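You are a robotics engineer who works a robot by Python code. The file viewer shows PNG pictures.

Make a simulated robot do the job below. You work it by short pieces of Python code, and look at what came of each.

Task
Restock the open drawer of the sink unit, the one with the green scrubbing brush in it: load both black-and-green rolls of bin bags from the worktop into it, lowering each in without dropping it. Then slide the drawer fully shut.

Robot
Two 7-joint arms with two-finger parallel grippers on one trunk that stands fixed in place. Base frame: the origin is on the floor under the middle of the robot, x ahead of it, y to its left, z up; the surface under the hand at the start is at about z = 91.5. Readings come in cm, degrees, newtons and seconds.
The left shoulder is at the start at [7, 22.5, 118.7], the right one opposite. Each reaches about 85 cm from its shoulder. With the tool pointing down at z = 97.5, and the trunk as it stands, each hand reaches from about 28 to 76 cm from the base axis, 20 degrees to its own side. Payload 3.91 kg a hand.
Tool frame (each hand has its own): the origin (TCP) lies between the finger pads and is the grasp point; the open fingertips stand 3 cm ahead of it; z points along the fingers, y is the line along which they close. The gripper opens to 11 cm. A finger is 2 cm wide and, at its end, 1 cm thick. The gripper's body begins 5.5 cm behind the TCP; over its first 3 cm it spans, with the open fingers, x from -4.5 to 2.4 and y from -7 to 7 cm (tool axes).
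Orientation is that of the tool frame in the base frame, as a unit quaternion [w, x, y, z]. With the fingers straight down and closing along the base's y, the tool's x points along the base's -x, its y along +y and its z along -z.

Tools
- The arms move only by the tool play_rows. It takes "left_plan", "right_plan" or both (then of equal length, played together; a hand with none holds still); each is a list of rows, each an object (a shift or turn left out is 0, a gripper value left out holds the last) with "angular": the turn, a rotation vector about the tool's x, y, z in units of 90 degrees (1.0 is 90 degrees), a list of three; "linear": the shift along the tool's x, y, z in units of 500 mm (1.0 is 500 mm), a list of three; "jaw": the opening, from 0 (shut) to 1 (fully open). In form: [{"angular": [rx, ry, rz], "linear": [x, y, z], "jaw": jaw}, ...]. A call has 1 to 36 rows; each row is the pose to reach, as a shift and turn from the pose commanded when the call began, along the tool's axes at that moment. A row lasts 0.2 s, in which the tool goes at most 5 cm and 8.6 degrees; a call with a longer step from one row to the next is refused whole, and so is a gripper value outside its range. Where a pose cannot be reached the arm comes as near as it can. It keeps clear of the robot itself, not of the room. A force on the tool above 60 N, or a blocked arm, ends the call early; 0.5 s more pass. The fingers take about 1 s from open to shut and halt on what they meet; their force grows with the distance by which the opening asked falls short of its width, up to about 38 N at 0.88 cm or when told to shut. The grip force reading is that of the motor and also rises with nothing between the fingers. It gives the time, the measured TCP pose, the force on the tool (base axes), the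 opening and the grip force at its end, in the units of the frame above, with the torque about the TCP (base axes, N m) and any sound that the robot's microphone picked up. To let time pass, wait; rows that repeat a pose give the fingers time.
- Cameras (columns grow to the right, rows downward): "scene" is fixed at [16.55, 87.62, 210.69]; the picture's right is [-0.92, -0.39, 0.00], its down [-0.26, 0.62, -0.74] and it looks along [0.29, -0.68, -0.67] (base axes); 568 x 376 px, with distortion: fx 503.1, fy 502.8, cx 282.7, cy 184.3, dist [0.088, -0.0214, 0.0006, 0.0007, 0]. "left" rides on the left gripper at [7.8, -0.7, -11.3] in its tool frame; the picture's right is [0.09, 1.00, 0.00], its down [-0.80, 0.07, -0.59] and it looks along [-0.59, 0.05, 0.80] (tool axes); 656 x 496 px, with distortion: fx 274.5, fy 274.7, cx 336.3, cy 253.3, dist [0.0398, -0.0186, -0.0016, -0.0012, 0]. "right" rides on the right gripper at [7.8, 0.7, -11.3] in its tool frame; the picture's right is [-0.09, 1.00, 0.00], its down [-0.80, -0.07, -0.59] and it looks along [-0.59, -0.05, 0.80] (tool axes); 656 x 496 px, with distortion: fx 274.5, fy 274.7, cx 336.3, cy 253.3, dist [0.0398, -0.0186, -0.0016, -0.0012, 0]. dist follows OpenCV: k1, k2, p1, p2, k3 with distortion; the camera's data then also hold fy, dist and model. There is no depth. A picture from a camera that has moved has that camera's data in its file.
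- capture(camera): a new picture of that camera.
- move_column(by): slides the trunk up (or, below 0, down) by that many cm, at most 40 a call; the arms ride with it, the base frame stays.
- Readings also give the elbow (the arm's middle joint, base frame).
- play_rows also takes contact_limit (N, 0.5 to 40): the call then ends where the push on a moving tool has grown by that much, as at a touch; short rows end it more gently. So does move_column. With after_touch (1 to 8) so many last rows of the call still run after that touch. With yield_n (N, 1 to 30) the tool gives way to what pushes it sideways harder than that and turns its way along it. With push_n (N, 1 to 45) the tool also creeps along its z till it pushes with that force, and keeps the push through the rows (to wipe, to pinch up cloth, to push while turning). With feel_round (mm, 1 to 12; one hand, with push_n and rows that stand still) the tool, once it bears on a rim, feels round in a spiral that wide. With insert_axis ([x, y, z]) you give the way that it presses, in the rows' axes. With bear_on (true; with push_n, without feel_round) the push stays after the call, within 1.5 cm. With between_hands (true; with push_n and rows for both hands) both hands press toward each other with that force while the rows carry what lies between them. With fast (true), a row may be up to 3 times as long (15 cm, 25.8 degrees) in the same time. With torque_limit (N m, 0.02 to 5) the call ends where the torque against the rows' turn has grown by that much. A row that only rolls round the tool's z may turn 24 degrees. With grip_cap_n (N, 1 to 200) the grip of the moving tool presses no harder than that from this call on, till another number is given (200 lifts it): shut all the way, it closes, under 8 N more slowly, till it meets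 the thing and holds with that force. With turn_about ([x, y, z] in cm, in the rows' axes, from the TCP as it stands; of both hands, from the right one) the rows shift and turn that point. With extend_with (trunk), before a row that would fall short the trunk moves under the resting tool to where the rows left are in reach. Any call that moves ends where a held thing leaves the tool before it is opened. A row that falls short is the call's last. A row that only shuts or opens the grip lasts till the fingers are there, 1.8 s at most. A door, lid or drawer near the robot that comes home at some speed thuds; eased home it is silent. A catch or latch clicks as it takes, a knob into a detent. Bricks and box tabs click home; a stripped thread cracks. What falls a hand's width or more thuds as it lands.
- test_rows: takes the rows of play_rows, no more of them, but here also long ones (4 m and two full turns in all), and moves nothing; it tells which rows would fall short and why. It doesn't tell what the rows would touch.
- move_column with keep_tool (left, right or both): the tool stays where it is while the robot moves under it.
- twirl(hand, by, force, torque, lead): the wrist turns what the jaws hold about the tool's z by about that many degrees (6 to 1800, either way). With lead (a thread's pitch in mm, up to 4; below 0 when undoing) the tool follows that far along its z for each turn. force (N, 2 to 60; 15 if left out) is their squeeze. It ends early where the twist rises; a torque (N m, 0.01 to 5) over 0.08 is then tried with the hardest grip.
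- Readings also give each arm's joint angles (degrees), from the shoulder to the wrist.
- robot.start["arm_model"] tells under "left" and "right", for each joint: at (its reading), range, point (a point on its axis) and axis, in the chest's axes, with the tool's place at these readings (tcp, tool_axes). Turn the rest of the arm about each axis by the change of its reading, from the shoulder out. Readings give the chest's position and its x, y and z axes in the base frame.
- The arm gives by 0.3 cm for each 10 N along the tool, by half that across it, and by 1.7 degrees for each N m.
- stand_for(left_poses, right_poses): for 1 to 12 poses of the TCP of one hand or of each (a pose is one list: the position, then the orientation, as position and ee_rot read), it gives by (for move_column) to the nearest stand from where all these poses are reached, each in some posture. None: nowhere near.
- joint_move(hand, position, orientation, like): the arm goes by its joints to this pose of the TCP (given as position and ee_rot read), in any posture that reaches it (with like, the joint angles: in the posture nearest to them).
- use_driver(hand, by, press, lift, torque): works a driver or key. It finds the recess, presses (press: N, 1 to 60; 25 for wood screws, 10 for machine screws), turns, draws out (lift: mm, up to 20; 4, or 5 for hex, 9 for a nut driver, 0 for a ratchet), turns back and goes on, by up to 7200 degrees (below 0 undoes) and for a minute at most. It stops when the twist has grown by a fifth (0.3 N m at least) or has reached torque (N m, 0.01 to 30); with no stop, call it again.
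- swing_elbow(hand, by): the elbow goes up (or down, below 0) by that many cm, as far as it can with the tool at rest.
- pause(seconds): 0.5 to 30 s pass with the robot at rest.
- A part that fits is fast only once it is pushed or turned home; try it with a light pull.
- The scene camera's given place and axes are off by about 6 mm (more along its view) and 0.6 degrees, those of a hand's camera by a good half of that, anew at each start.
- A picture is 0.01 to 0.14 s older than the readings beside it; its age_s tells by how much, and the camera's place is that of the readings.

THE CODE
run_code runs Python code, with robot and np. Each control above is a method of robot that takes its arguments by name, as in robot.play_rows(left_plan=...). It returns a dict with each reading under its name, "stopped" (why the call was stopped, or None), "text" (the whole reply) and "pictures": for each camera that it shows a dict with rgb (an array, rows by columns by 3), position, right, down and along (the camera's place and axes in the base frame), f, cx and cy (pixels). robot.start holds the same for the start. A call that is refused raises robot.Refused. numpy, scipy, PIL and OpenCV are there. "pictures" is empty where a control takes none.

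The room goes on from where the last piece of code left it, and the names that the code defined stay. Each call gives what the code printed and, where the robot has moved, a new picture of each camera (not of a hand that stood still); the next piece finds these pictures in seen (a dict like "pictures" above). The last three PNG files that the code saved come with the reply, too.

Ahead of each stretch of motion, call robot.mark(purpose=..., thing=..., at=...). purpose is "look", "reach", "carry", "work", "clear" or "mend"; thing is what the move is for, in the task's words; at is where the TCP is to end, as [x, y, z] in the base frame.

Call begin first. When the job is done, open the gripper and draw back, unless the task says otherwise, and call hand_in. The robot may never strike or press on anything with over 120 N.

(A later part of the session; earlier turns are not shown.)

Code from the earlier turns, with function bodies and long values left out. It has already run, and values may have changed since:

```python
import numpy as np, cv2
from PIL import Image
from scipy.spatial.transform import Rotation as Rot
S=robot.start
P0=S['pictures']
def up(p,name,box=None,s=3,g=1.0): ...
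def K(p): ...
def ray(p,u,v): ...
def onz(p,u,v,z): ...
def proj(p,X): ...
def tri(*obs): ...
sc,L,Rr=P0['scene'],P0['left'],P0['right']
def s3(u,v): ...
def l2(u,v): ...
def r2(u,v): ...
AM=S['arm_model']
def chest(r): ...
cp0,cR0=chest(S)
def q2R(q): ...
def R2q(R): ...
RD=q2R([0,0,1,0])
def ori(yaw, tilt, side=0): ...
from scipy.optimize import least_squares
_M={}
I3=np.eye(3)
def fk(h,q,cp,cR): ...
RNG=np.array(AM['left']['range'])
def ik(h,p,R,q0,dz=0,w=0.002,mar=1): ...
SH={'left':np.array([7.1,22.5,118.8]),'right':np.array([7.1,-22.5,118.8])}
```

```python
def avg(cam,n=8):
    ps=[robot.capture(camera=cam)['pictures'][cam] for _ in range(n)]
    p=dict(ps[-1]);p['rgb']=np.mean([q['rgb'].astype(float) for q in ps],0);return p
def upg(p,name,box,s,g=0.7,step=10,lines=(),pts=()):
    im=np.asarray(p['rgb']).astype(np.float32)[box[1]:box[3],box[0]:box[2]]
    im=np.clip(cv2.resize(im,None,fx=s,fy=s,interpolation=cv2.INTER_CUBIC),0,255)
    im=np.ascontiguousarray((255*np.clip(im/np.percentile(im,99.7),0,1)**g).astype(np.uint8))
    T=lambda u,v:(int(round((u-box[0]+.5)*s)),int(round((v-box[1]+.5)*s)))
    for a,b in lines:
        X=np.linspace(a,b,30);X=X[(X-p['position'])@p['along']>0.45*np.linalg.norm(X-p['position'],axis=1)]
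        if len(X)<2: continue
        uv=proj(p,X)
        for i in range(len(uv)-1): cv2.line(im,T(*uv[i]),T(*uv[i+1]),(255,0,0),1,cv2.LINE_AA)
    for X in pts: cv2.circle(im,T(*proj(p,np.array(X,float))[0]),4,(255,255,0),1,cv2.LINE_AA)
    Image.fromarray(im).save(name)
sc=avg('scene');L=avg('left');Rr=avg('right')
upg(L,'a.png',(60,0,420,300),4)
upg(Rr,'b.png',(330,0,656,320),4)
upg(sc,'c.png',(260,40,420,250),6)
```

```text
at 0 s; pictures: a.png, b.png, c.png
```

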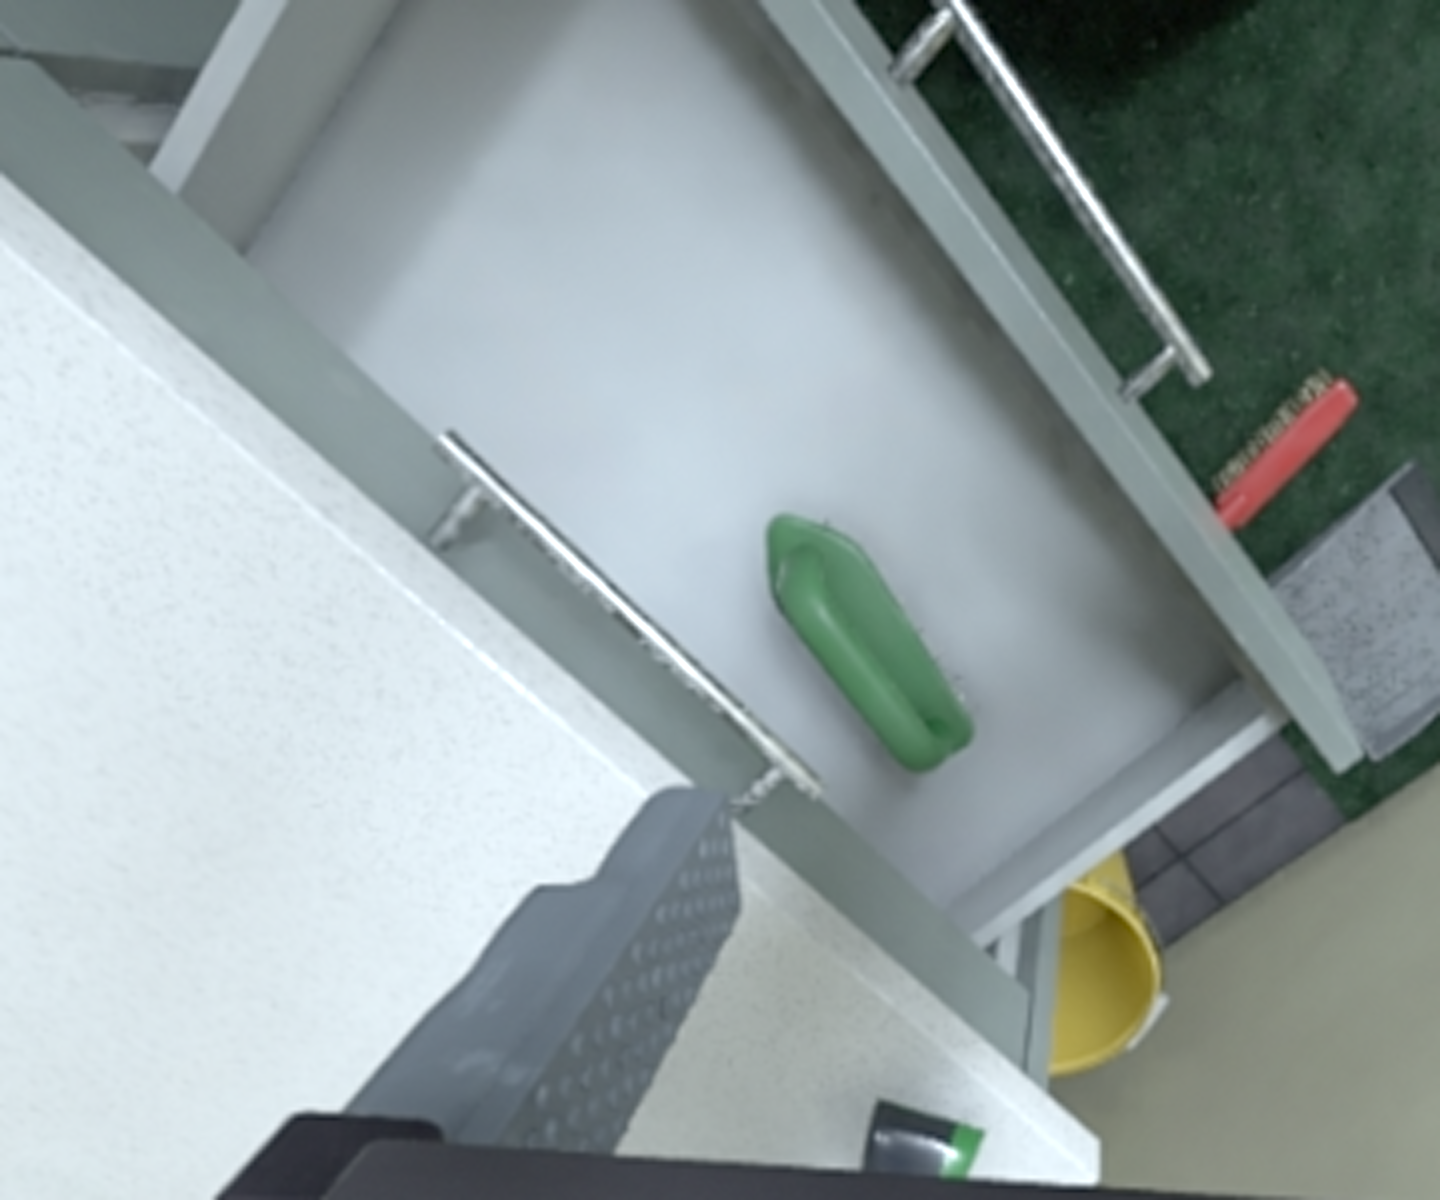

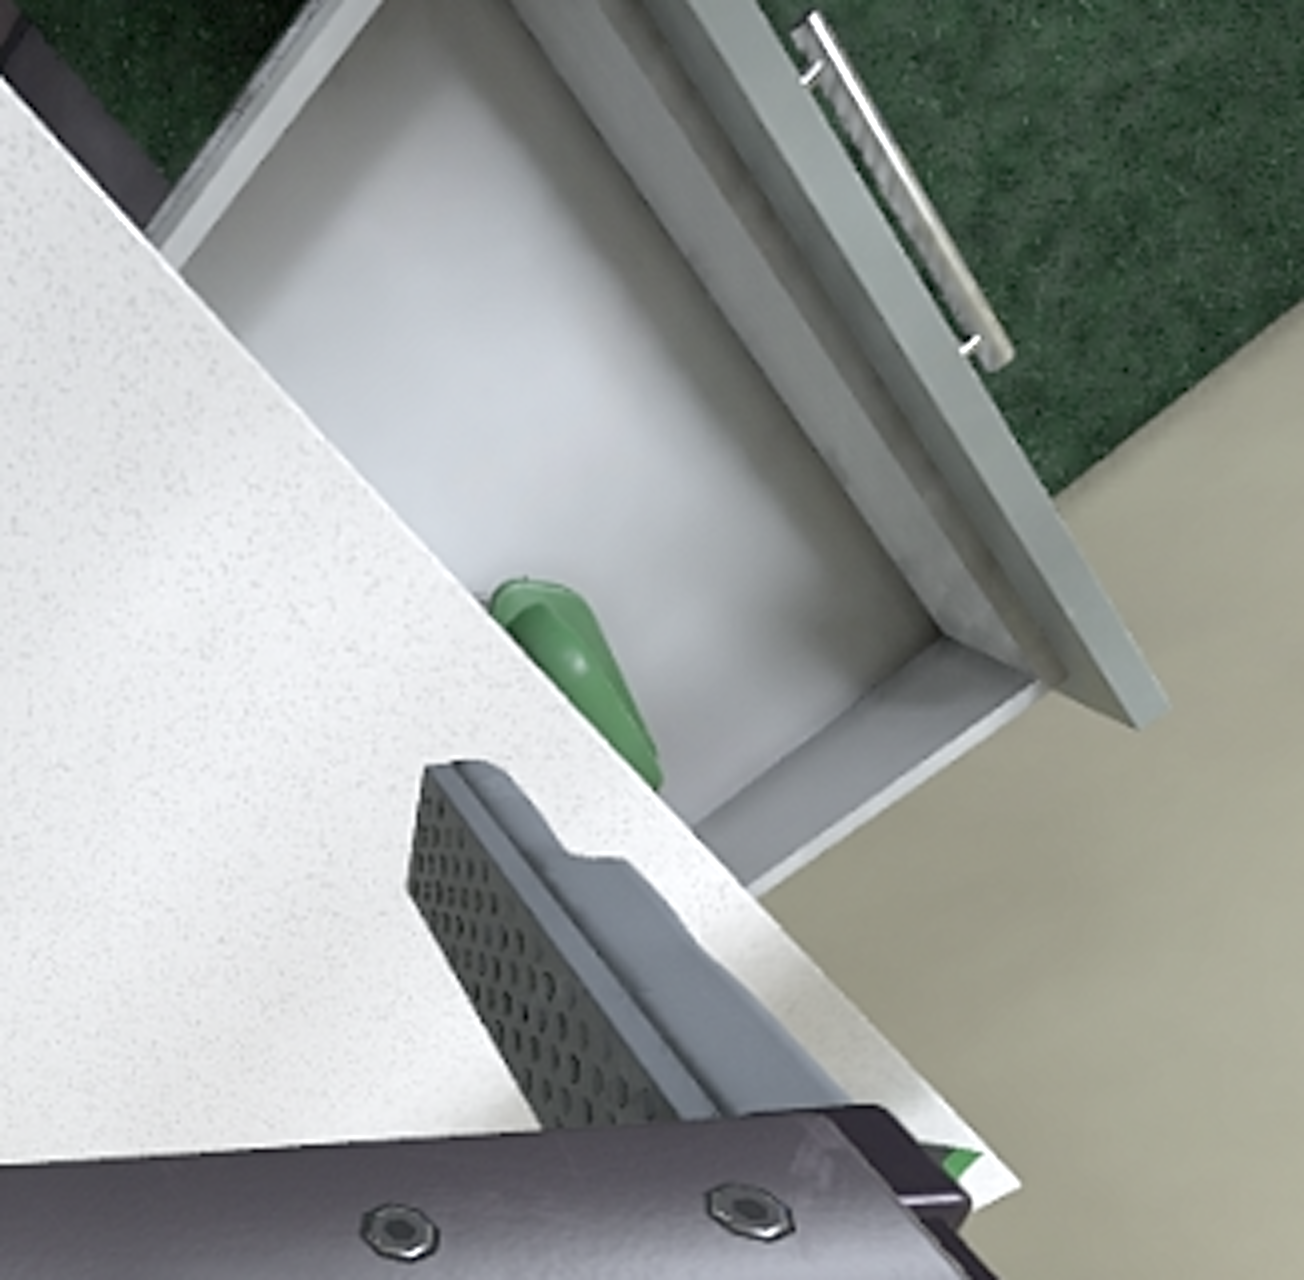

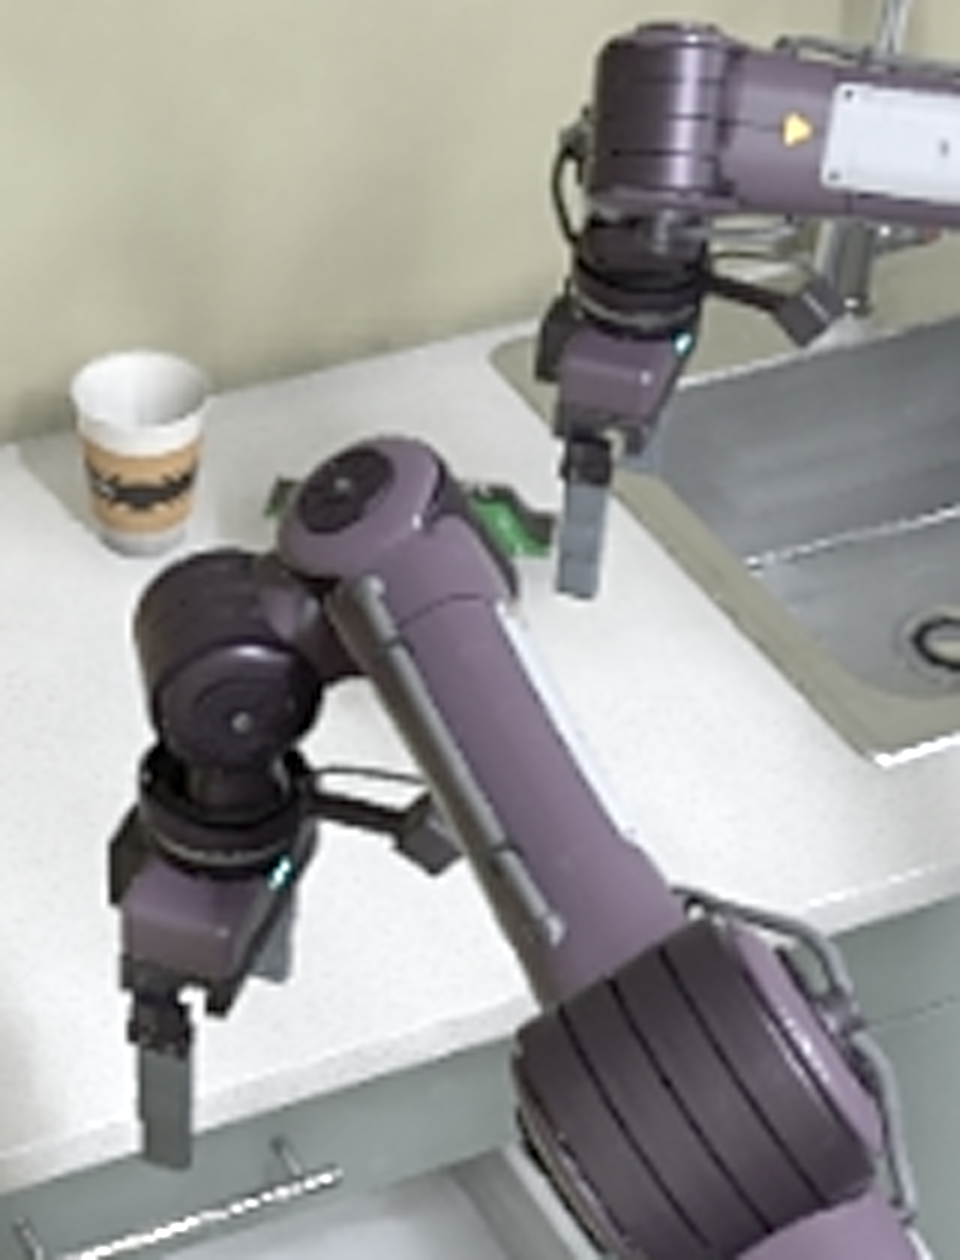

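```python
def px(box,s): return lambda u,v:(box[0]+u/s-.5,box[1]+v/s-.5)
pl=px((60,0),4);pr=px((330,0),4);ps=px((160,180),6);ps2=px((260,40),6);ps3=px((0,0),3);pr2=px((0,0),2);pl2=px((0,0),2);ps4=px((165,190),14);ps5=px((260,80),10)
par0=dict(yaw=45,zt=91.5,zb=88.5,nf=52.5,al=60.3,nb=114,no=33,ni=34.8,zp=73.4,zpb=60,pl=57.8,pr=-1,sl=53.5,slo=55,sr=3,sro=1.5,zs=70,zf=62,nii=36.5,hl=38.4,hr=18.5,hn=28.2,hz=66.3,un=51,uz=82,nu=55,zu=74,
 r1aa=47,r1an=56,r1ba=52,r1bn=54,r1ca=61,r1cn=70,zr=93.5,r2aa=-13,r2an=91,r2ba=-11,r2bn=87,r2ca=1,r2cn=101,r2da=4,r2dn=99,bta=29.5,btn=49.6,btz=67)
OB=[]
def ob(c,uv,*n): OB.append((c,uv,n))
# left
ob('L',pl(1099,1181),'al','nf','zt');ob('L',pl(1100,1141),'al','nf','zb')
ob('L',pl(0,240),None,'nf','zt');ob('L',pl(640,790),None,'nf','zt');ob('L',pl(0,173),None,'nf','zb');ob('L',pl(690,785),None,'nf','zb')
ob('L',pl(1340,772),'pl','ni','zp');ob('L',pl(760,0),None,'ni','zp');ob('L',pl(1362,757),'pl','no','zp');ob('L',pl(815,0),None,'no','zp')
ob('L',pl(1202,380),'hl','hn','hz');ob('L',pl(950,0),None,'hn','hz')
ob('L',pl(445,437),'hr','un','uz');ob('L',pl(818,793),'hl','un','uz')
ob('L',pl(1028,992),'pl','nu','zu');ob('L',pl(30,60),'pr','nu','zu');ob('L',pl(245,253),None,'nu','zu')
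ob('L',pl(245,253),'sr',None,'zf');ob('L',pl(403,0),'sr',None,'zf');ob('L',pl(177,192),'sr',None,'zs');ob('L',pl(288,0),'sr',None,'zs');ob('L',pl(150,168),'sro',None,'zs');ob('L',pl(245,0),'sro',None,'zs')
ob('L',pl(985,945),'slo',None,'zs');ob('L',pl(1285,722),'slo',None,'zs');ob('L',pl(972,934),'sl',None,'zs');ob('L',pl(1240,678),'sl',None,'zf');ob('L',pl(945,912),'sl',None,'zf')
ob('L',pl(877,1101),'r1aa','r1an','zr');ob('L',pl(986,1129),'r1ba','r1bn','zr');ob('L',pl(778,518),'bta','btn','btz')
ob('L',pl2(215,730),None,'nb','zt');ob('L',pl2(0,647),None,'nb','zt')
# right
ob('R',pr(1021,1187),'al','nf','zt');ob('R',pr(0,75),None,'nf','zt');ob('R',pr(480,602),None,'nf','zt')
ob('R',pr(1140,730),'pl','ni','zp');ob('R',pr(1170,708),'pl','no','zp');ob('R',pr(688,0),None,'ni','zp');ob('R',pr(755,0),None,'no','zp')
ob('R',pr(1002,363),'hl','hn','hz');ob('R',pr(805,22),'hr','hn','hz')
ob('R',pr(945,636),'sl','nii','zf');ob('R',pr(1035,680),'sl','nii','zs');ob('R',pr(510,0),None,'nii','zf');ob('R',pr(595,0),None,'nii','zs');ob('R',pr(695,828),'sl',None,'zf');ob('R',pr(748,885),'sl',None,'zs')
ob('R',pr(180,270),'sr',None,'zs');ob('R',pr(384,0),'sr',None,'zs')
ob('R',pr(982,1153),'r1ba','r1bn','zr');ob('R',pr2(250,431),'r2aa','r2an','zr');ob('R',pr2(311,419),'r2ba','r2bn','zr')
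ob('R',pr2(0,519),None,'nb','zt');ob('R',pr2(238,615),None,'nb','zt')
# scene
ob('S',ps(213,443),'al','nf','zt');ob('S',ps(219,474),'al','nf','zb');ob('S',ps(1125,160),None,'nf','zt');ob('S',ps(1110,198),None,'nf','zb');ob('S',ps3(457,421),'al','nb','zt');ob('S',ps2(530,320),None,'nb','zt');ob('S',ps2(960,862),None,'nf','zt')
ob('S',ps(403,930),'pl','ni','zp');ob('S',ps(413,956),'pl','no','zp');ob('S',ps(1400,594),'pr','no','zp');ob('S',ps(1310,594),None,'ni','zp')
ob('S',ps(797,959),'hl','hn','hz');ob('S',ps(1127,832),'hr','hn','hz');ob('S',ps(612,440),'hl','un','uz');ob('S',ps(941,334),'hr','un','uz');ob('S',ps(270,575),'pl','nu','zu')
ob('S',ps(1050,330),'sr',None,'zf');ob('S',ps(1235,610),'sr',None,'zf');ob('S',ps(1105,315),'sr',None,'zs');ob('S',ps(1300,592),'sr',None,'zs');ob('S',ps(470,900),'sl',None,'zs');ob('S',ps(330,565),'sl',None,'zs');ob('S',ps(428,1108),'pl','no','zpb')
ob('S',ps4(900,565),'r1aa','r1an','zr');ob('S',ps4(748,692),'r1ba','r1bn','zr');ob('S',ps4(145,320),'r1ca','r1cn','zr')
ob('S',ps5(925,460),'r2aa','r2an','zr');ob('S',ps5(912,526),'r2ba','r2bn','zr');ob('S',ps5(463,395),'r2ca','r2cn','zr');ob('S',ps5(440,460),'r2da','r2dn','zr');ob('S',ps(791,594),'bta','btn','btz')
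FIX=[('S',ps2(166,1165),np.array([48.2,2.79+6.3,117.07])),('S',ps2(577,597),np.array([43.35,-42.08+6.3,116.61]))]
CAM={'L':L,'R':Rr,'S':sc}
def adj(p,d):
    q=dict(p);R=Rot.from_rotvec(np.radians(d[3:])).as_matrix()
    q['position']=p['position']+d[:3]
    for k in('right','down','along'): q[k]=R@p[k]
    return q
names=list(par0)
def basis(yaw):
    c,s=np.cos(np.radians(yaw)),np.sin(np.radians(yaw));return np.array([[c,s,0],[s,-c,0],[0,0,1]]).T
def res(x):
    P=dict(zip(names,x));d=x[len(names):].reshape(3,6);C={k:adj(CAM[k],d[i]) for i,k in enumerate('LRS')}
    B=basis(P['yaw']);r=[]
    for c,uv,n in OB:
        o,dr=ray(C[c],*uv);X=B@np.array([P[k] if k else 0 for k in n]);f=C[c]['f']
        if None in n:
            e=B[:,n.index(None)];m=np.cross(X-o,e);r.append(f*dr@m/np.linalg.norm(m)/0.6)
        else: r+=list((proj(C[c],X)[0]-uv)/0.6)
    for c,uv,X in FIX: r+=list((proj(C[c],X)[0]-uv)/1.0)
    r+=list((d/np.array([[.25]*3+[.25]*3]*2+[[.6]*3+[.45]*3])).ravel());r.append((P['zt']-91.5)/.5)
    return np.array(r)
sol=least_squares(res,np.r_[list(par0.values()),np.zeros(18)],loss='soft_l1')
G=dict(zip(names,sol.x));D=sol.x[len(names):].reshape(3,6);print({k:round(v,1) for k,v in G.items()});print(D);print(np.abs(sol.fun).max(),sol.fun.std())
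B=basis(G['yaw']);W=lambda a,n,z:B@np.array([a,n,z],float);Cc=lambda X:np.asarray(X)@B
for k in('r1a','r1b','r1c','r2a','r2b','r2c','r2d'):print(k,W(G[k+'a'],G[k+'n'],G['zr']))
La,Ra,Sa=adj(L,D[0]),adj(Rr,D[1]),adj(sc,D[2])
for uv in((778,518),(850,535),(972,735),(920,772),(772,590)):print('brush',Cc(onz(La,*pl(*uv),G['btz'])))
```

```text
{'yaw': np.float64(44.9), 'zt': np.float64(91.4), 'zb': np.float64(88.6), 'nf': np.float64(52.9), 'al': np.float64(60.4), 'nb': np.float64(115.2), 'no': np.float64(32.0), 'ni': np.float64(33.5), 'zp': np.float64(73.5), 'zpb': np.float64(58.6), 'pl': np.float64(57.9), 'pr': np.float64(-0.3), 'sl': np.float64(53.9), 'slo': np.float64(55.0), 'sr': np.float64(3.8), 'sro': np.float64(2.6), 'zs': np.float64(70.1), 'zf': np.float64(62.5), 'nii': np.float64(34.9), 'hl': np.float64(38.7), 'hr': np.float64(18.8), 'hn': np.float64(28.1), 'hz': np.float64(66.5), 'un': np.float64(52.9), 'uz': np.float64(81.3), 'nu': np.float64(56.8), 'zu': np.float64(74.2), 'r1aa': np.float64(48.3), 'r1an': np.float64(55.8), 'r1ba': np.float64(52.7), 'r1bn': np.float64(53.2), 'r1ca': np.float64(62.0), 'r1cn': np.float64(70.0), 'zr': np.float64(93.9), 'r2aa': np.float64(-14.6), 'r2an': np.float64(89.9), 'r2ba': np.float64(-11.6), 'r2bn': np.float64(86.1), 'r2ca': np.float64(0.7), 'r2cn': np.float64(101.3), 'r2da': np.float64(3.4), 'r2dn': np.float64(97.6), 'bta': np.float64(29.2), 'btn': np.float64(50.2), 'btz': np.float64(66.0)}
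[[-0.29 -0.05  0.07 -0.2   0.01  0.1 ]
 [ 0.34  0.08 -0.12  0.31 -0.09  0.03]
 [ 0.42  0.47  0.01  0.02 -0.23 -0.62]]
3.944674432292475 0.6531277397908194
r1a [73.6  -5.45 93.86]
r1b [74.91 -0.55 93.86]
r1c [93.32 -5.79 93.86]
r2a [ 53.13 -74.02  93.86]
r2b [ 52.55 -69.16  93.86]
r2c [ 71.96 -71.28  93.86]
r2d [ 71.26 -66.74  93.86]
brush [29.16 50.17 65.96]
brush [32.26 47.75 65.96]
brush [44.91 50.59 65.96]
brush [44.57 54.86 65.96]
brush [31.42 53.42 65.96]
at 0 s; pictures: none, as the robot has not moved
```

```python
FL=Rot.from_euler('z',180,degrees=True).as_matrix()
def O(yaw,tilt,side=0): return ori(yaw,tilt,side)@FL
hd=lambda y:np.array([np.cos(np.radians(y)),np.sin(np.radians(y)),0])
cp0=np.array(S['chest position'])+[0.29,-0.26,0.15]
c1=np.array([83.45,-5.6,94.9]);c2=np.array([62.2,-70.3,94.9])
poses={'left':dict(grasp=(c1-2.5*hd(-16),O(-16,50)),pre=(c1-2.5*hd(-16)-6*hd(-16)+[0,0,8],O(-16,50)),above=(W(39,42,99),O(45,50)),place=(W(39,42,66),O(45,50)),push0=(W(28.8,22,68),O(-45,55)),push1=(W(28.8,51,68),O(-45,55))),
'right':dict(grasp=(c2-2*hd(8),O(8,45)),pre=(c2-2*hd(8)-6*hd(8)+[0,0,8],O(8,45)),above=(W(16,43,99),O(45,45)),place=(W(16,43,66),O(45,45)))}
for h in poses:
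    for k,(p,R) in poses[h].items():
        print(h,k,p,robot.stand_for(**{h+'_poses':[[*map(float,p),*R2q(R)]]})['text'])
        for j3 in(-150,-110,-70,-30):
            q,e=ik(h,p,R,[80,20,j3,50,0,40,0],dz=-10,w=np.array([.001,.001,.02,.001,.001,.001,.001]))
            pts=fk(h,q,cp0+[0,0,-10],cR0)[2]
            print('   ',q.round(0),round(e,2),'elbow',Cc(pts[3]).round(0),'j5',Cc(pts[4]).round(0),'j6',Cc(pts[5]).round(0))
```

```text
left grasp [81.05 -4.91 94.9 ] by: None
    [ 105.  -15. -146.   32.  -25.   18.  -27.] 0.0 elbow [ 35.  15. 115.] j5 [ 43.  43. 110.] j6 [ 47.  48. 107.]
    [  97.  -13. -110.   21.  -41.    3.  -63.] 0.0 elbow [ 35.  16. 112.] j5 [ 44.  43. 112.] j6 [ 47.  48. 107.]
    [ 89. -10. -70.  19. -42. -23. -96.] 0.0 elbow [ 37.  15. 109.] j5 [ 47.  42. 111.] j6 [ 47.  48. 107.]
    [  74.  -10.  -31.   32.  -23.  -50. -140.] 0.0 elbow [ 37.  14. 102.] j5 [ 47.  40. 107.] j6 [ 47.  48. 107.]
left pre [ 75.28  -3.26 102.9 ] by: 0.0
    [ 128.   -7. -146.   62.  -23.   14.  -17.] 0.0 elbow [ 35.  10. 126.] j5 [ 40.  37. 118.] j6 [ 44.  43. 115.]
    [ 113.    4. -110.   56.  -48.   -3.  -48.] 0.0 elbow [ 41.   9. 120.] j5 [ 41.  38. 120.] j6 [ 44.  43. 115.]
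    [ 94.   5. -70.  51. -59. -30. -76.] 0.0 elbow [ 43.  10. 112.] j5 [ 45.  37. 120.] j6 [ 44.  43. 115.]
    [  73.   -3.  -31.   55.  -50.  -62. -114.] 0.0 elbow [ 40.  12. 102.] j5 [ 47.  36. 115.] j6 [ 44.  43. 115.]
left above [57.27 -2.24 99.  ] by: 10.0
    [ 132.  -22. -128.   73.  -83.   15.   34.] 2.23 elbow [ 27.  13. 126.] j5 [ 19.  39. 115.] j6 [ 26.  40. 112.]
    [ 132.  -22. -128.   73.  -83.   15.   34.] 2.23 elbow [ 27.  13. 126.] j5 [ 19.  39. 115.] j6 [ 26.  40. 112.]
    [ 132.  -22. -128.   73.  -83.   15.   34.] 2.23 elbow [ 27.  13. 126.] j5 [ 19.  39. 115.] j6 [ 26.  40. 112.]
    [ 132.  -22. -128.   73.  -83.   15.   34.] 2.23 elbow [ 27.  13. 126.] j5 [ 19.  39. 115.] j6 [ 26.  40. 112.]
left place [57.27 -2.24 66.  ] by: -30.0
    [ 61. -22. -94.  26. -70. -68.   1.] 0.18 elbow [28. 15. 96.] j5 [27. 42. 85.] j6 [25. 42. 78.]
    [ 61. -22. -93.  26. -69. -69.   0.] 0.06 elbow [28. 15. 96.] j5 [27. 42. 85.] j6 [24. 42. 78.]
    [ 51. -10. -77.  46. -39. -90. -34.] 0.01 elbow [32. 11. 91.] j5 [28. 38. 83.] j6 [24. 42. 78.]
    [ 51. -10. -77.  46. -38. -90. -34.] 0.06 elbow [32. 11. 91.] j5 [28. 38. 83.] j6 [24. 42. 78.]
left push0 [35.93  4.74 68.  ] by: 0.0
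    [  74.   43. -146.  122.   40.  -33. -119.] 0.0 elbow [ 50. -10. 101.] j5 [32.  0. 81.] j6 [29.  6. 79.]
    [  44.   57. -110.  122.   24.  -27. -133.] 0.0 elbow [ 46. -19.  96.] j5 [31. -0. 81.] j6 [29.  6. 79.]
    [   9.   57.  -70.  123.   10.  -25. -144.] 0.0 elbow [ 40. -25.  91.] j5 [31. -1. 81.] j6 [29.  6. 79.]
    [ -23.   39.  -30.  123.  -11.  -25. -161.] 0.0 elbow [ 28. -29.  86.] j5 [30. -1. 80.] j6 [29.  6. 79.]
left push1 [ 56.4  -15.81  68.  ] by: -20.0
    [  89.   -9. -146.   73.    5.  -26.  -51.] 0.0 elbow [ 38.  14. 107.] j5 [31. 31. 84.] j6 [29. 35. 79.]
    [  67.    8. -110.   73.   -3.  -25.  -92.] 0.0 elbow [42.  7. 97.] j5 [32. 30. 83.] j6 [29. 35. 79.]
    [  39.    9.  -70.   73.  -10.  -28. -133.] 0.0 elbow [37.  1. 86.] j5 [31. 29. 81.] j6 [29. 35. 79.]
    [  18.   -5.  -39.   73.  -12.  -34. -171.] 0.01 elbow [26. -0. 81.] j5 [29. 28. 79.] j6 [29. 35. 79.]
right grasp [ 60.22 -70.58  94.9 ] by: None
    [ 118.   64. -146.   35.  -26.   49.  -91.] 0.0 elbow [-20.  50. 114.] j5 [-17.  78. 112.] j6 [-18.  84. 108.]
    [ 101.   55. -117.   11.  -52.   50. -119.] 0.04 elbow [-14.  51. 112.] j5 [-16.  80. 114.] j6 [-18.  84. 108.]
    [ 101.   56. -113.   12.  -55.   46. -122.] 0.29 elbow [-15.  51. 112.] j5 [-16.  79. 114.] j6 [-18.  84. 108.]
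    [-65. 123.  -7.  29.  41.  47. -29.] 0.14 elbow [-18.  50. 114.] j5 [-22.  78. 109.] j6 [-18.  84. 108.]
right pre [ 54.28 -71.41 102.9 ] by: 0.0
    [ 138.   67. -146.   37.  -55.   46. -114.] 0.0 elbow [-23.  47. 117.] j5 [-21.  76. 122.] j6 [-23.  81. 116.]
    [ 119.   60. -116.   14.  -74.   40. -136.] 0.06 elbow [-18.  50. 116.] j5 [-22.  77. 123.] j6 [-23.  81. 116.]
    [ 116.   62.  -99.   13.  -79.   26. -142.] 0.53 elbow [-19.  50. 116.] j5 [-24.  77. 123.] j6 [-23.  80. 116.]
    [-32. 125. -30.  47.  35.  51. -37.] 0.0 elbow [-22.  46. 122.] j5 [-26.  74. 116.] j6 [-23.  81. 116.]
right above [ 41.68 -19.18  99.  ] by: 0.0
    [ 168.   88. -146.  141.  -58.   10.  -74.] 0.0 elbow [-31.  44. 111.] j5 [ -3.  42. 117.] j6 [  3.  43. 112.]
    [ 133.   89. -110.  141.  -59.   10.  -74.] 0.0 elbow [-30.  44. 110.] j5 [ -3.  42. 117.] j6 [  3.  43. 112.]
    [ 93.  89. -70. 141. -59.   9. -75.] 0.0 elbow [-30.  44. 110.] j5 [ -3.  42. 117.] j6 [  3.  43. 112.]
    [ 54.  88. -30. 140. -61.   9. -75.] 0.0 elbow [-30.  44. 109.] j5 [ -3.  42. 117.] j6 [  3.  43. 112.]
right place [ 41.68 -19.18  66.  ] by: 0.0
    [  88.   64. -146.  115.   11.  -12. -110.] 0.0 elbow [-20.  50. 107.] j5 [-3. 44. 84.] j6 [ 3. 43. 79.]
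    [  59.   73. -110.  115.   -1.  -11. -118.] 0.0 elbow [-25.  47. 103.] j5 [-3. 44. 84.] j6 [ 3. 43. 79.]
    [  24.   73.  -70.  115.  -10.  -12. -125.] 0.0 elbow [-27.  45. 100.] j5 [-3. 44. 84.] j6 [ 3. 43. 79.]
    [  -8.   63.  -30.  115.  -23.  -14. -134.] 0.0 elbow [-30.  40.  94.] j5 [-3. 44. 84.] j6 [ 3. 43. 79.]
at 0 s; pictures: scene
```

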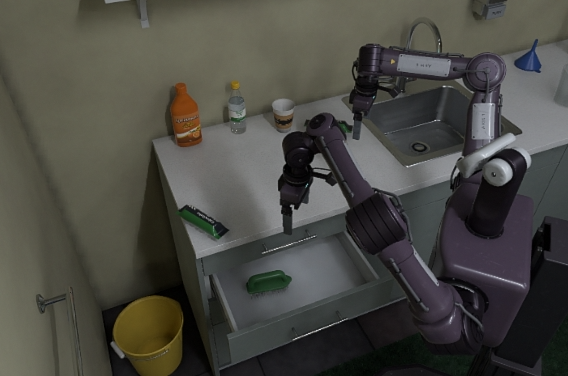

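```python
CMD={h:(np.array(S[h+'_position']),q2R(S[h+'_ee_rot'])) for h in('left','right')}
def rows(h,seq,base=None):
    p0,R0=base or CMD[h];out=[]
    for s in seq:
        r={'linear':[float(x) for x in R0.T@(np.asarray(s[0])-p0)/50],'angular':[float(x) for x in Rot.from_matrix(R0.T@s[1]).as_rotvec()/(np.pi/2)]}
        if len(s)>2 and s[2] is not None: r['jaw']=float(s[2])
        out.append(r)
    return out
def test(h,seq,dz=0):
    seq=[(np.asarray(s[0])-[0,0,dz],s[1]) for s in seq]
    try: return robot.test_rows(**{h+'_plan':rows(h,seq)})['text']
    except robot.Refused as e: return 'REF '+str(e)
Rz=lambda d:Rot.from_euler('z',d,degrees=True).as_matrix()
for dz in(-10,-14):
  for off,tilt in((2.5,50),(3.5,50),(2.5,55)):
    g=c1-off*hd(-16);pre=g-6*hd(-16)+[0,0,8]
    seq=[(np.array([56,1,120+dz]),ori(-5,15)@Rz(60)),(np.array([66,0,108]),ori(-10,35)@Rz(120)),(pre,O(-16,tilt)),(g,O(-16,tilt)),(g+[-2,0,5],O(-16,tilt)),(W(45,38,99),O(15,tilt)),(W(42,41,85),O(35,tilt)),(W(40,42,77),O(45,tilt)),(W(40,42,66),O(45,tilt))]
    print('L',dz,off,tilt,test('left',seq,dz))
for dz in(-10,-14):
  for off,tilt in((2,45),(3,50)):
    g=c2-off*hd(8);pre=g-6*hd(-25)+[0,0,8]
    seq=[(np.array([46,-50,120+dz]),ori(0,15)@Rz(60)),(np.array([50,-58,108]),ori(5,35)@Rz(120)),(pre,O(8,tilt)),(g,O(8,tilt)),(g+[-2,2,5],O(8,tilt)),(W(16,43,100),O(45,tilt)),(W(16,43,66),O(45,tilt)),(W(20,43,99),O(45,tilt)),(c1-9*hd(-16)+[0,0,8],O(-16,50)),(c1-2.5*hd(-16),O(-16,50)),(c1-4*hd(-16)+[0,0,5],O(-16,50)),(W(40,42,99),O(45,50)),(W(40,42,66),O(45,50))]
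    print('R',dz,off,tilt,test('right',seq,dz))
```

```text
L -10 2.5 50 left hand would fall short: row 3, 6, 8, 9 (row 3: the arm would meet the robot's body; short by 9.0 cm and 240.0 degrees; another posture of the arm reaches the last pose; with extend_with the robot looks for a place from which the rows are in reach)
L -10 3.5 50 left hand would fall short: row 3, 6, 8, 9 (row 3: the arm would meet the robot's body; short by 8.3 cm and 240.0 degrees; another posture of the arm reaches the last pose; with extend_with the robot looks for a place from which the rows are in reach)
L -10 2.5 55 left hand would fall short: row 3, 6, 7, 8, 9 (row 3: the arm would meet the robot's body; short by 9.0 cm and 240.0 degrees; another posture of the arm reaches the last pose; with extend_with the robot looks for a place from which the rows are in reach)
L -14 2.5 50 left hand would fall short: row 3, 6, 8, 9 (row 3: the arm would meet the robot's body; short by 9.5 cm and 254.0 degrees; another posture of the arm reaches the last pose; with extend_with the robot looks for a place from which the rows are in reach)
L -14 3.5 50 left hand would fall short: row 3, 6, 8, 9 (row 3: the arm would meet the robot's body; short by 8.7 cm and 254.0 degrees; another posture of the arm reaches the last pose; with extend_with the robot looks for a place from which the rows are in reach)
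L -14 2.5 55 left hand would fall short: row 3, 6, 7, 8, 9 (row 3: the arm would meet the robot's body; short by 9.5 cm and 253.0 degrees; another posture of the arm reaches the last pose; with extend_with the robot looks for a place from which the rows are in reach)
R -10 2 45 right hand would fall short: row 2, 3, 4, 5, 6, 7, 8, 9, 10, 11, 12, 13 (row 2: joint 5, 7 at its end (1 is at the shoulder); short by 5.6 cm and 37.0 degrees; another posture of the arm reaches the last pose; with extend_with the robot looks for a place from which the rows are in reach)
R -10 3 50 right hand would fall short: row 2, 3, 4, 5, 6, 7, 8, 9, 10, 11, 12, 13 (row 2: joint 5, 7 at its end (1 is at the shoulder); short by 5.6 cm and 37.0 degrees; another posture of the arm reaches the last pose; with extend_with the robot looks for a place from which the rows are in reach)
R -14 2 45 right hand would fall short: row 2, 3, 4, 5, 6, 7, 8, 9, 10, 11, 12, 13 (row 2: joint 5, 7 at its end (1 is at the shoulder); short by 5.3 cm and 35.0 degrees; another posture of the arm reaches the last pose; with extend_with the robot looks for a place from which the rows are in reach)
R -14 3 50 right hand would fall short: row 2, 3, 4, 5, 6, 7, 8, 9, 10, 11, 12, 13 (row 2: joint 5, 7 at its end (1 is at the shoulder); short by 5.3 cm and 35.0 degrees; another posture of the arm reaches the last pose; with extend_with the robot looks for a place from which the rows are in reach)
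at 0 s; pictures: scene
```

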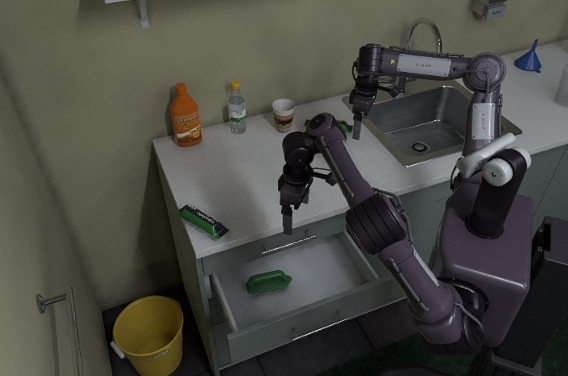

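```python
def rows(h,seq,base=None):
    p0,R0=base or CMD[h];out=[];prev=np.zeros(3)
    for s in seq:
        v=Rot.from_matrix(R0.T@s[1]).as_rotvec();n=np.linalg.norm(v)
        if n>1:
            v2=v*(1-2*np.pi/n)
            if np.linalg.norm(v2-prev)<np.linalg.norm(v-prev): v=v2
        prev=v
        r={'linear':[float(x) for x in R0.T@(np.asarray(s[0])-p0)/50],'angular':[float(x) for x in v/(np.pi/2)]}
        if len(s)>2 and s[2] is not None: r['jaw']=float(s[2])
        out.append(r)
    return out
for dz in(-10,-14,-18):
  for off,tilt in((2.5,50),(3.5,50)):
    g=c1-off*hd(-16);pre=g-6*hd(-16)+[0,0,8]
    seq=[(np.array([56,1,120+dz]),ori(-5,15)@Rz(60)),(np.array([66,0,108]),ori(-10,35)@Rz(120)),(pre,O(-16,tilt)),(g,O(-16,tilt)),(g+[-2,0,5],O(-16,tilt)),(W(45,38,99),O(15,tilt)),(W(42,41,85),O(35,tilt)),(W(40,42,77),O(45,tilt)),(W(40,42,66),O(45,tilt))]
    print('L',dz,off,tilt,test('left',seq,dz))
for dz in(-10,-14):
  for off,tilt in((2,45),(3,50)):
    g=c2-off*hd(8);pre=g-6*hd(-25)+[0,0,8]
    seq=[(np.array([46,-50,120+dz]),ori(0,15)@Rz(-60)),(np.array([50,-58,108]),ori(5,35)@Rz(-120)),(pre,O(8,tilt)),(g,O(8,tilt)),(g+[-2,2,5],O(8,tilt)),(W(16,43,100),O(45,tilt)),(W(16,43,66),O(45,tilt)),(W(20,43,99),O(45,tilt)),(c1-9*hd(-16)+[0,0,8],O(-16,50)),(c1-2.5*hd(-16),O(-16,50)),(c1-4*hd(-16)+[0,0,5],O(-16,50)),(W(40,42,99),O(45,50)),(W(40,42,66),O(45,50))]
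    print('R',dz,off,tilt,test('right',seq,dz))
```

```text
L -10 2.5 50 left hand would fall short: row 8, 9 (row 8: the arm would meet the robot's body; short by 5.9 cm and 7.0 degrees; another posture of the arm reaches the last pose; with extend_with the robot looks for a place from which the rows are in reach)
L -10 3.5 50 left hand would fall short: row 8, 9 (row 8: the arm would meet the robot's body; short by 5.9 cm and 7.0 degrees; another posture of the arm reaches the last pose; with extend_with the robot looks for a place from which the rows are in reach)
L -14 2.5 50 left hand would fall short: row 8, 9 (row 8: the arm would meet the robot's body; short by 5.9 cm and 7.0 degrees; another posture of the arm reaches the last pose; with extend_with the robot looks for a place from which the rows are in reach)
L -14 3.5 50 left hand would fall short: row 8, 9 (row 8: the arm would meet the robot's body; short by 6.2 cm and 8.0 degrees; another posture of the arm reaches the last pose; with extend_with the robot looks for a place from which the rows are in reach)
L -18 2.5 50 left hand would fall short: row 8, 9 (row 8: the arm would meet the robot's body; short by 6.7 cm and 8.0 degrees; another posture of the arm reaches the last pose; with extend_with the robot looks for a place from which the rows are in reach)
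L -18 3.5 50 left hand would fall short: row 8, 9 (row 8: the arm would meet the robot's body; short by 6.8 cm and 8.0 degrees; another posture of the arm reaches the last pose; with extend_with the robot looks for a place from which the rows are in reach)
R -10 2 45 right hand would fall short: row 7, 9, 10, 11, 12, 13 (row 7: joint 1 at its end (1 is at the shoulder); short by 4.1 cm and 0.0 degrees; another posture of the arm reaches the last pose; with extend_with the robot looks for a place from which the rows are in reach)
R -10 3 50 right hand would fall short: row 7, 8, 9, 10, 11, 12, 13 (row 7: joint 1 at its end (1 is at the shoulder); short by 5.6 cm and 0.0 degrees; another posture of the arm reaches the last pose; with extend_with the robot looks for a place from which the rows are in reach)
R -14 2 45 right hand would fall short: row 9, 10, 11, 12, 13 (row 9: joint 1, 2 at its end (1 is at the shoulder); short by 13.5 cm and 27.0 degrees; another posture of the arm reaches the last pose; with extend_with the robot looks for a place from which the rows are in reach)
R -14 3 50 right hand would fall short: row 7, 9, 10, 11, 12, 13 (row 7: joint 1 at its end (1 is at the shoulder); short by 1.4 cm and 0.0 degrees; another posture of the arm reaches the last pose; with extend_with the robot looks for a place from which the rows are in reach)
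at 0 s; pictures: scene
```

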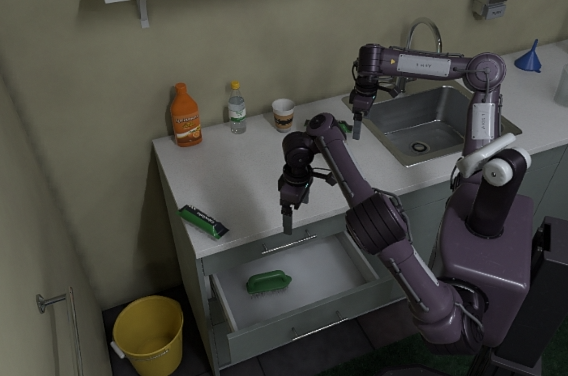

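```python
Mi=np.diag([1,-1,1.])
mir=lambda s:(Mi@s[0],Mi@s[1]@Mi)
for dz in(-10,-14,-18,-22):
    off,tilt=2.5,50
    g=c1-off*hd(-16);pre=g-6*hd(-16)+[0,0,8]
    s0=[(np.array([56,1,120+dz]),ori(-5,15)@Rz(60)),(np.array([66,0,108]),ori(-10,35)@Rz(120)),(pre,O(-16,tilt))]
    seq=s0+[(g,O(-16,tilt)),(g+[-2,0,5],O(-16,tilt)),(W(35,48,100),O(-75,tilt)),(W(20,43,97),O(-135,tilt)),(W(20,43,80),O(-135,tilt)),(W(20,43,66),O(-135,tilt)),(W(24,43,80),O(-135,tilt)),(W(29,22,80),O(-60,tilt)),(W(29,22,68),O(-45,tilt)),(W(29,52,68),O(-45,tilt))]
    print('L',dz,test('left',seq,dz))
    g2=c2-2*hd(8);pre2=g2-6*hd(-25)+[0,0,8]
    seq=s0+[mir(s) for s in [(pre2,O(8,45)),(g2,O(8,45)),(g2+[-2,2,5],O(8,45)),(W(16,43,100),O(45,45)),(W(16,43,66),O(45,45)),(W(20,43,99),O(45,45)),(pre,O(-16,50)),(g,O(-16,50)),(g+[-2,0,5],O(-16,50)),(W(40,42,99),O(45,50)),(W(40,42,66),O(45,50))]]
    print('Rmir',dz,test('left',seq,dz))
```

```text
L -10 every row is in reach
Rmir -10 every row is in reach
L -14 every row is in reach
Rmir -14 every row is in reach
L -18 left hand would fall short: row 11 (row 11: joint 4 at its end (1 is at the shoulder); short by 0.7 cm and 2.0 degrees; another posture of the arm reaches the last pose; with extend_with the robot looks for a place from which the rows are in reach)
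Rmir -18 every row is in reach
L -22 left hand would fall short: row 11, 12 (row 11: joint 4 at its end (1 is at the shoulder); short by 1.6 cm and 9.0 degrees; another posture of the arm reaches the last pose; with extend_with the robot looks for a place from which the rows are in reach)
Rmir -22 left hand would fall short: row 4, 5, 6, 10, 11, 12 (row 4: joint 3 at its end (1 is at the shoulder); short by 1.3 cm and 0.0 degrees; another posture of the arm reaches the last pose; with extend_with the robot looks for a place from which the rows are in reach)
at 0 s; pictures: scene
```

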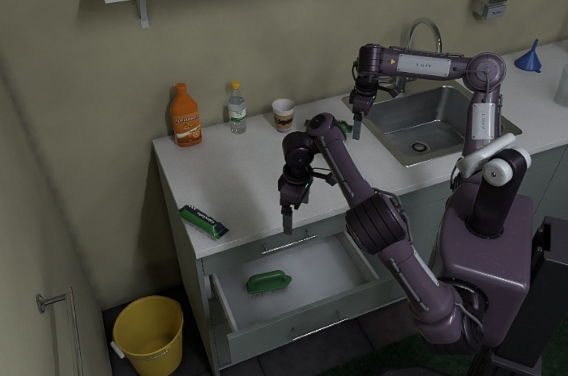

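```python
from scipy.spatial.transform import Slerp
from scipy.ndimage import gaussian_filter1d
def path(h,wps,v=4.0,w=8.0,jaw=None,n=None,sm=0.07,ramp=3):
    P=[CMD[h][0]]+[np.asarray(x[0],float) for x in wps];Rs=Rot.from_matrix([CMD[h][1]]+[x[1] for x in wps])
    d=[max(np.linalg.norm(P[i+1]-P[i])/v,np.degrees((Rs[i].inv()*Rs[i+1]).magnitude())/w,1e-3) for i in range(len(wps))]
    t=np.r_[0,np.cumsum(d)];N=400;u=np.linspace(0,t[-1],N)
    X=np.c_[np.array([np.interp(u,t,np.array(P)[:,k]) for k in range(3)]).T,Slerp(t,Rs)(u).as_quat()]
    for i in range(1,N):
        if X[i,3:]@X[i-1,3:]<0: X[i,3:]*=-1
    if len(wps)>1 and sm:
        X=gaussian_filter1d(np.r_[2*X[0]-X[:0:-1],X,2*X[-1]-X[-2::-1]],sm*N,axis=0)[N-1:2*N-1]
    Q=Rot.from_quat(X[:,3:])
    s=np.r_[0,np.cumsum(np.maximum(np.linalg.norm(np.diff(X[:,:3],axis=0),axis=1)/v,np.degrees((Q[:-1].inv()*Q[1:]).magnitude())/w)+1e-9)]
    m=n or int(np.ceil(s[-1]+ramp))
    k=np.arange(m);vel=np.minimum(1,np.minimum(k+.5,m-k-.5)/ramp);f=np.cumsum(vel)/vel.sum()
    ss=np.clip(f*s[-1],0,s[-1]);Qs=Slerp(s,Q)(ss).as_matrix()
    return [(np.array([np.interp(x,s,X[:,j]) for j in range(3)]),Qs[i],jaw) for i,x in enumerate(ss)]
LAST={}
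def show(r):
    global LAST;LAST=r
    print('t',r['time'],'stopped',r['stopped'])
    for h in('left','right'):
        if h+'_position' in r: print(h,r[h+'_position'],'cab',Cc(r[h+'_position']),'err',np.array(r[h+'_position'])-CMD[h][0],np.degrees(Rot.from_matrix(q2R(r[h+'_ee_rot'])@CMD[h][1].T).as_rotvec()),'F',r[h+'_ft_force'],'T',r[h+'_wrist_torque'],'open',r[h+'_opening'],r[h+'_finger_force'],'\n   q',r[h+'_joint angles'],'elbow cab',Cc(r[h+'_elbow']))
    print([l for l in r['text'].split('\n') if not l.startswith(('left_','right_','time'))])
def play(left=None,right=None,**kw):
    a={}
    if left: a['left_plan']=rows('left',left)
    if right: a['right_plan']=rows('right',right)
    r=robot.play_rows(**a,**kw)
    for h,s in(('left',left),('right',right)):
        if s: CMD[h]=(np.array(r[h+'_position']),q2R(r[h+'_ee_rot'])) if r['stopped'] else (np.array(s[-1][0]),s[-1][1])
    show(r);return r
g1=c1-2.5*hd(-16);pre1=g1-7*hd(-16)+[0,0,8]
robot.mark(purpose='reach',thing='roll of bin bags at the left end of the worktop',at=[float(x) for x in g1])
r=robot.move_column(by=-12)
for h in CMD: CMD[h]=(CMD[h][0]+[0,0,-12],CMD[h][1])
show(r)
p0=CMD['left'][0]
wps=[(p0+(pre1-p0)*f,ori(-16*f,50*f)@Rz(180*f)) for f in(.25,.5,.75,1)]
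seq=path('left',wps,w=8.4,jaw=0.82)
t=test('left',seq);print(len(seq),t)
if 'every row' in t: r=play(left=seq)
```

```text
t 2.1 stopped None
left [48.21, 2.86, 108.19] cab [ 36.18  31.99 108.19] err [0.01 0.07 0.12] [0. 0. 0.] F [0.2, -0.1, -0.5] T [0.0, 0.0, -0.01] open 10.99 0.1 
   q [144.9, 3.9, -120.7, 77.1, -83.5, 58.2, 150.8] elbow cab [ 33.91   1.52 130.74]
right [43.32, -42.1, 107.65] cab [  0.98  60.4  107.65] err [-0.03 -0.02  0.04] [0. 0. 0.] F [-0.4, 0.6, 0.0] T [0.03, 0.03, 0.01] open 11.0 0.0 
   q [-9.5, 145.2, 10.8, 90.3, -83.6, 54.0, 104.3] elbow cab [-18.59  37.16 131.05]
['trunk travel left (down, up): [-56.2, 37.8]', 'chest position: [0.36, -0.17, 107.22]', 'chest axes: [[1.0, 0.0, -0.0034], [0.0, 1.0, 0.0016], [0.0034, -0.0016, 1.0]]']
27 every row is in reach
t 8.5 stopped None
left [74.02, -2.87, 102.95] cab [ 50.42  54.27 102.95] err [-0.3   0.11  0.05] [-0.06  0.09  0.11] F [-0.2, 0.8, 0.5] T [-0.01, 0.01, 0.0] open 9.0 0.0 
   q [124.0, 1.4, -127.1, 62.2, -38.8, 7.3, -32.5] elbow cab [ 38.21   7.49 122.48]
right [43.35, -42.07, 107.63] cab [  1.03  60.4  107.63] err [0.   0.01 0.02] [0. 0. 0.] F [0.0, -0.2, -0.2] T [-0.01, -0.01, 0.01] open 11.0 0.1 
   q [-9.4, 145.2, 10.8, 90.4, -83.7, 54.1, 104.2] elbow cab [-18.59  37.16 131.05]
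["left joints allow a turn about the tool's z of: [150.0, -350.0]", 'trunk travel left (down, up): [-56.2, 37.8]', 'chest position: [0.46, -0.15, 107.19]', 'chest axes: [[1.0, 0.0, -0.0042], [0.0, 1.0, 0.0016], [0.0042, -0.0016, 1.0]]']
at 8 s; pictures: scene, right, left
```

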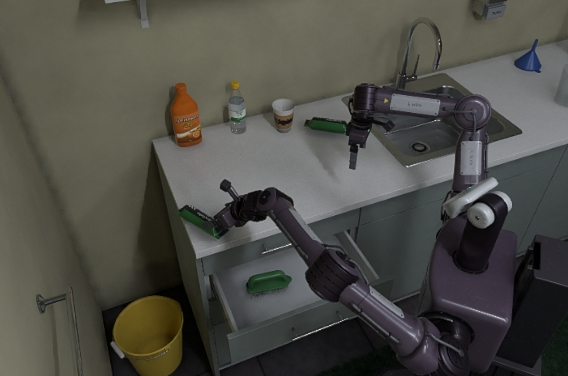

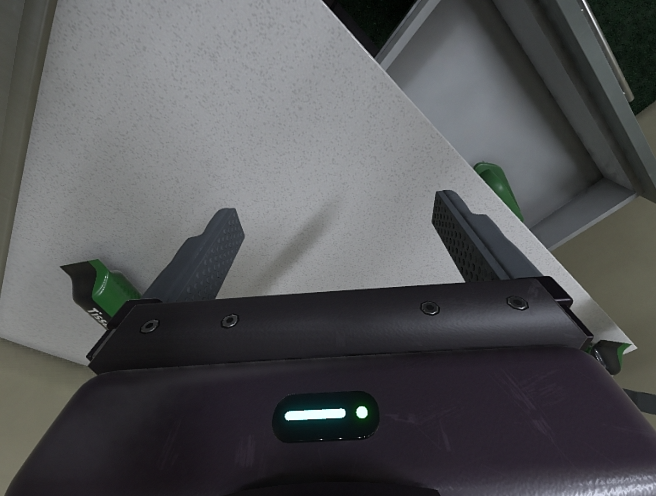

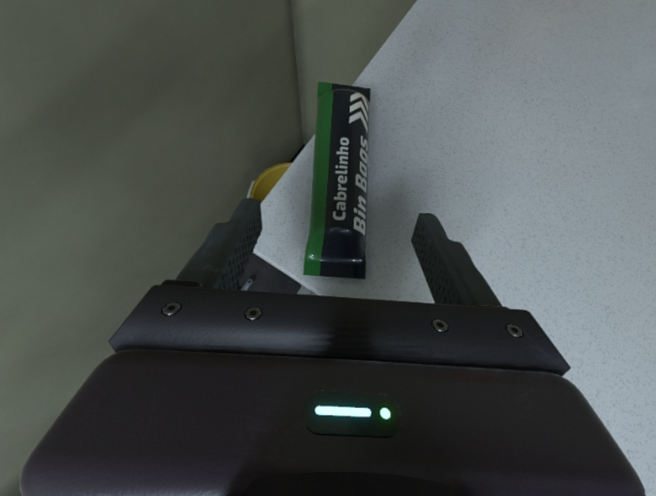

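```python
L1=avg('left',4);sc1=adj(avg('scene',8),D[2]);R1=avg('right',4)
for n,uv in dict(nl=(303.5,275),nr=(365,278.5),fl=(318,82),fr=(370.5,88.5)).items(): print(n,onz(L1,*uv,93.9))
print(tri((L1,303.5,275),(La,*pl(986,1129)),(Sa,*ps4(748,692))),tri((L1,365,278.5),(La,*pl(877,1101)),(Sa,*ps4(900,565))),tri((L1,318,82),(Sa,*ps4(145,320))))
def box_lines(a0,a1,n0,n1,z): 
    c=[W(a0,n0,z),W(a1,n0,z),W(a1,n1,z),W(a0,n1,z)];return [(c[i],c[(i+1)%4]) for i in range(4)]
top=box_lines(20,G['al'],G['nf'],G['nb'],G['zt'])
upg(L1,'a.png',(200,40,480,320),4,lines=top,pts=[g1])
upg(sc1,'b.png',(260,80,400,180),9)
upg(sc1,'c.png',(165,165,305,265),9)
```

```text
nl [74.58 -0.73 93.9 ]
nr [73.23 -5.61 93.9 ]
fl [92.64 -5.75 93.9 ]
fr [ 91.14 -10.64  93.9 ]
(array([74.72, -0.59, 94.02]), [0.21, 0.08, 0.18]) (array([73.41, -5.44, 93.96]), [0.25, 0.06, 0.22]) (array([93.38, -5.95, 93.41]), [0.21, 0.21])
at 8 s; pictures: a.png, b.png, c.png
```

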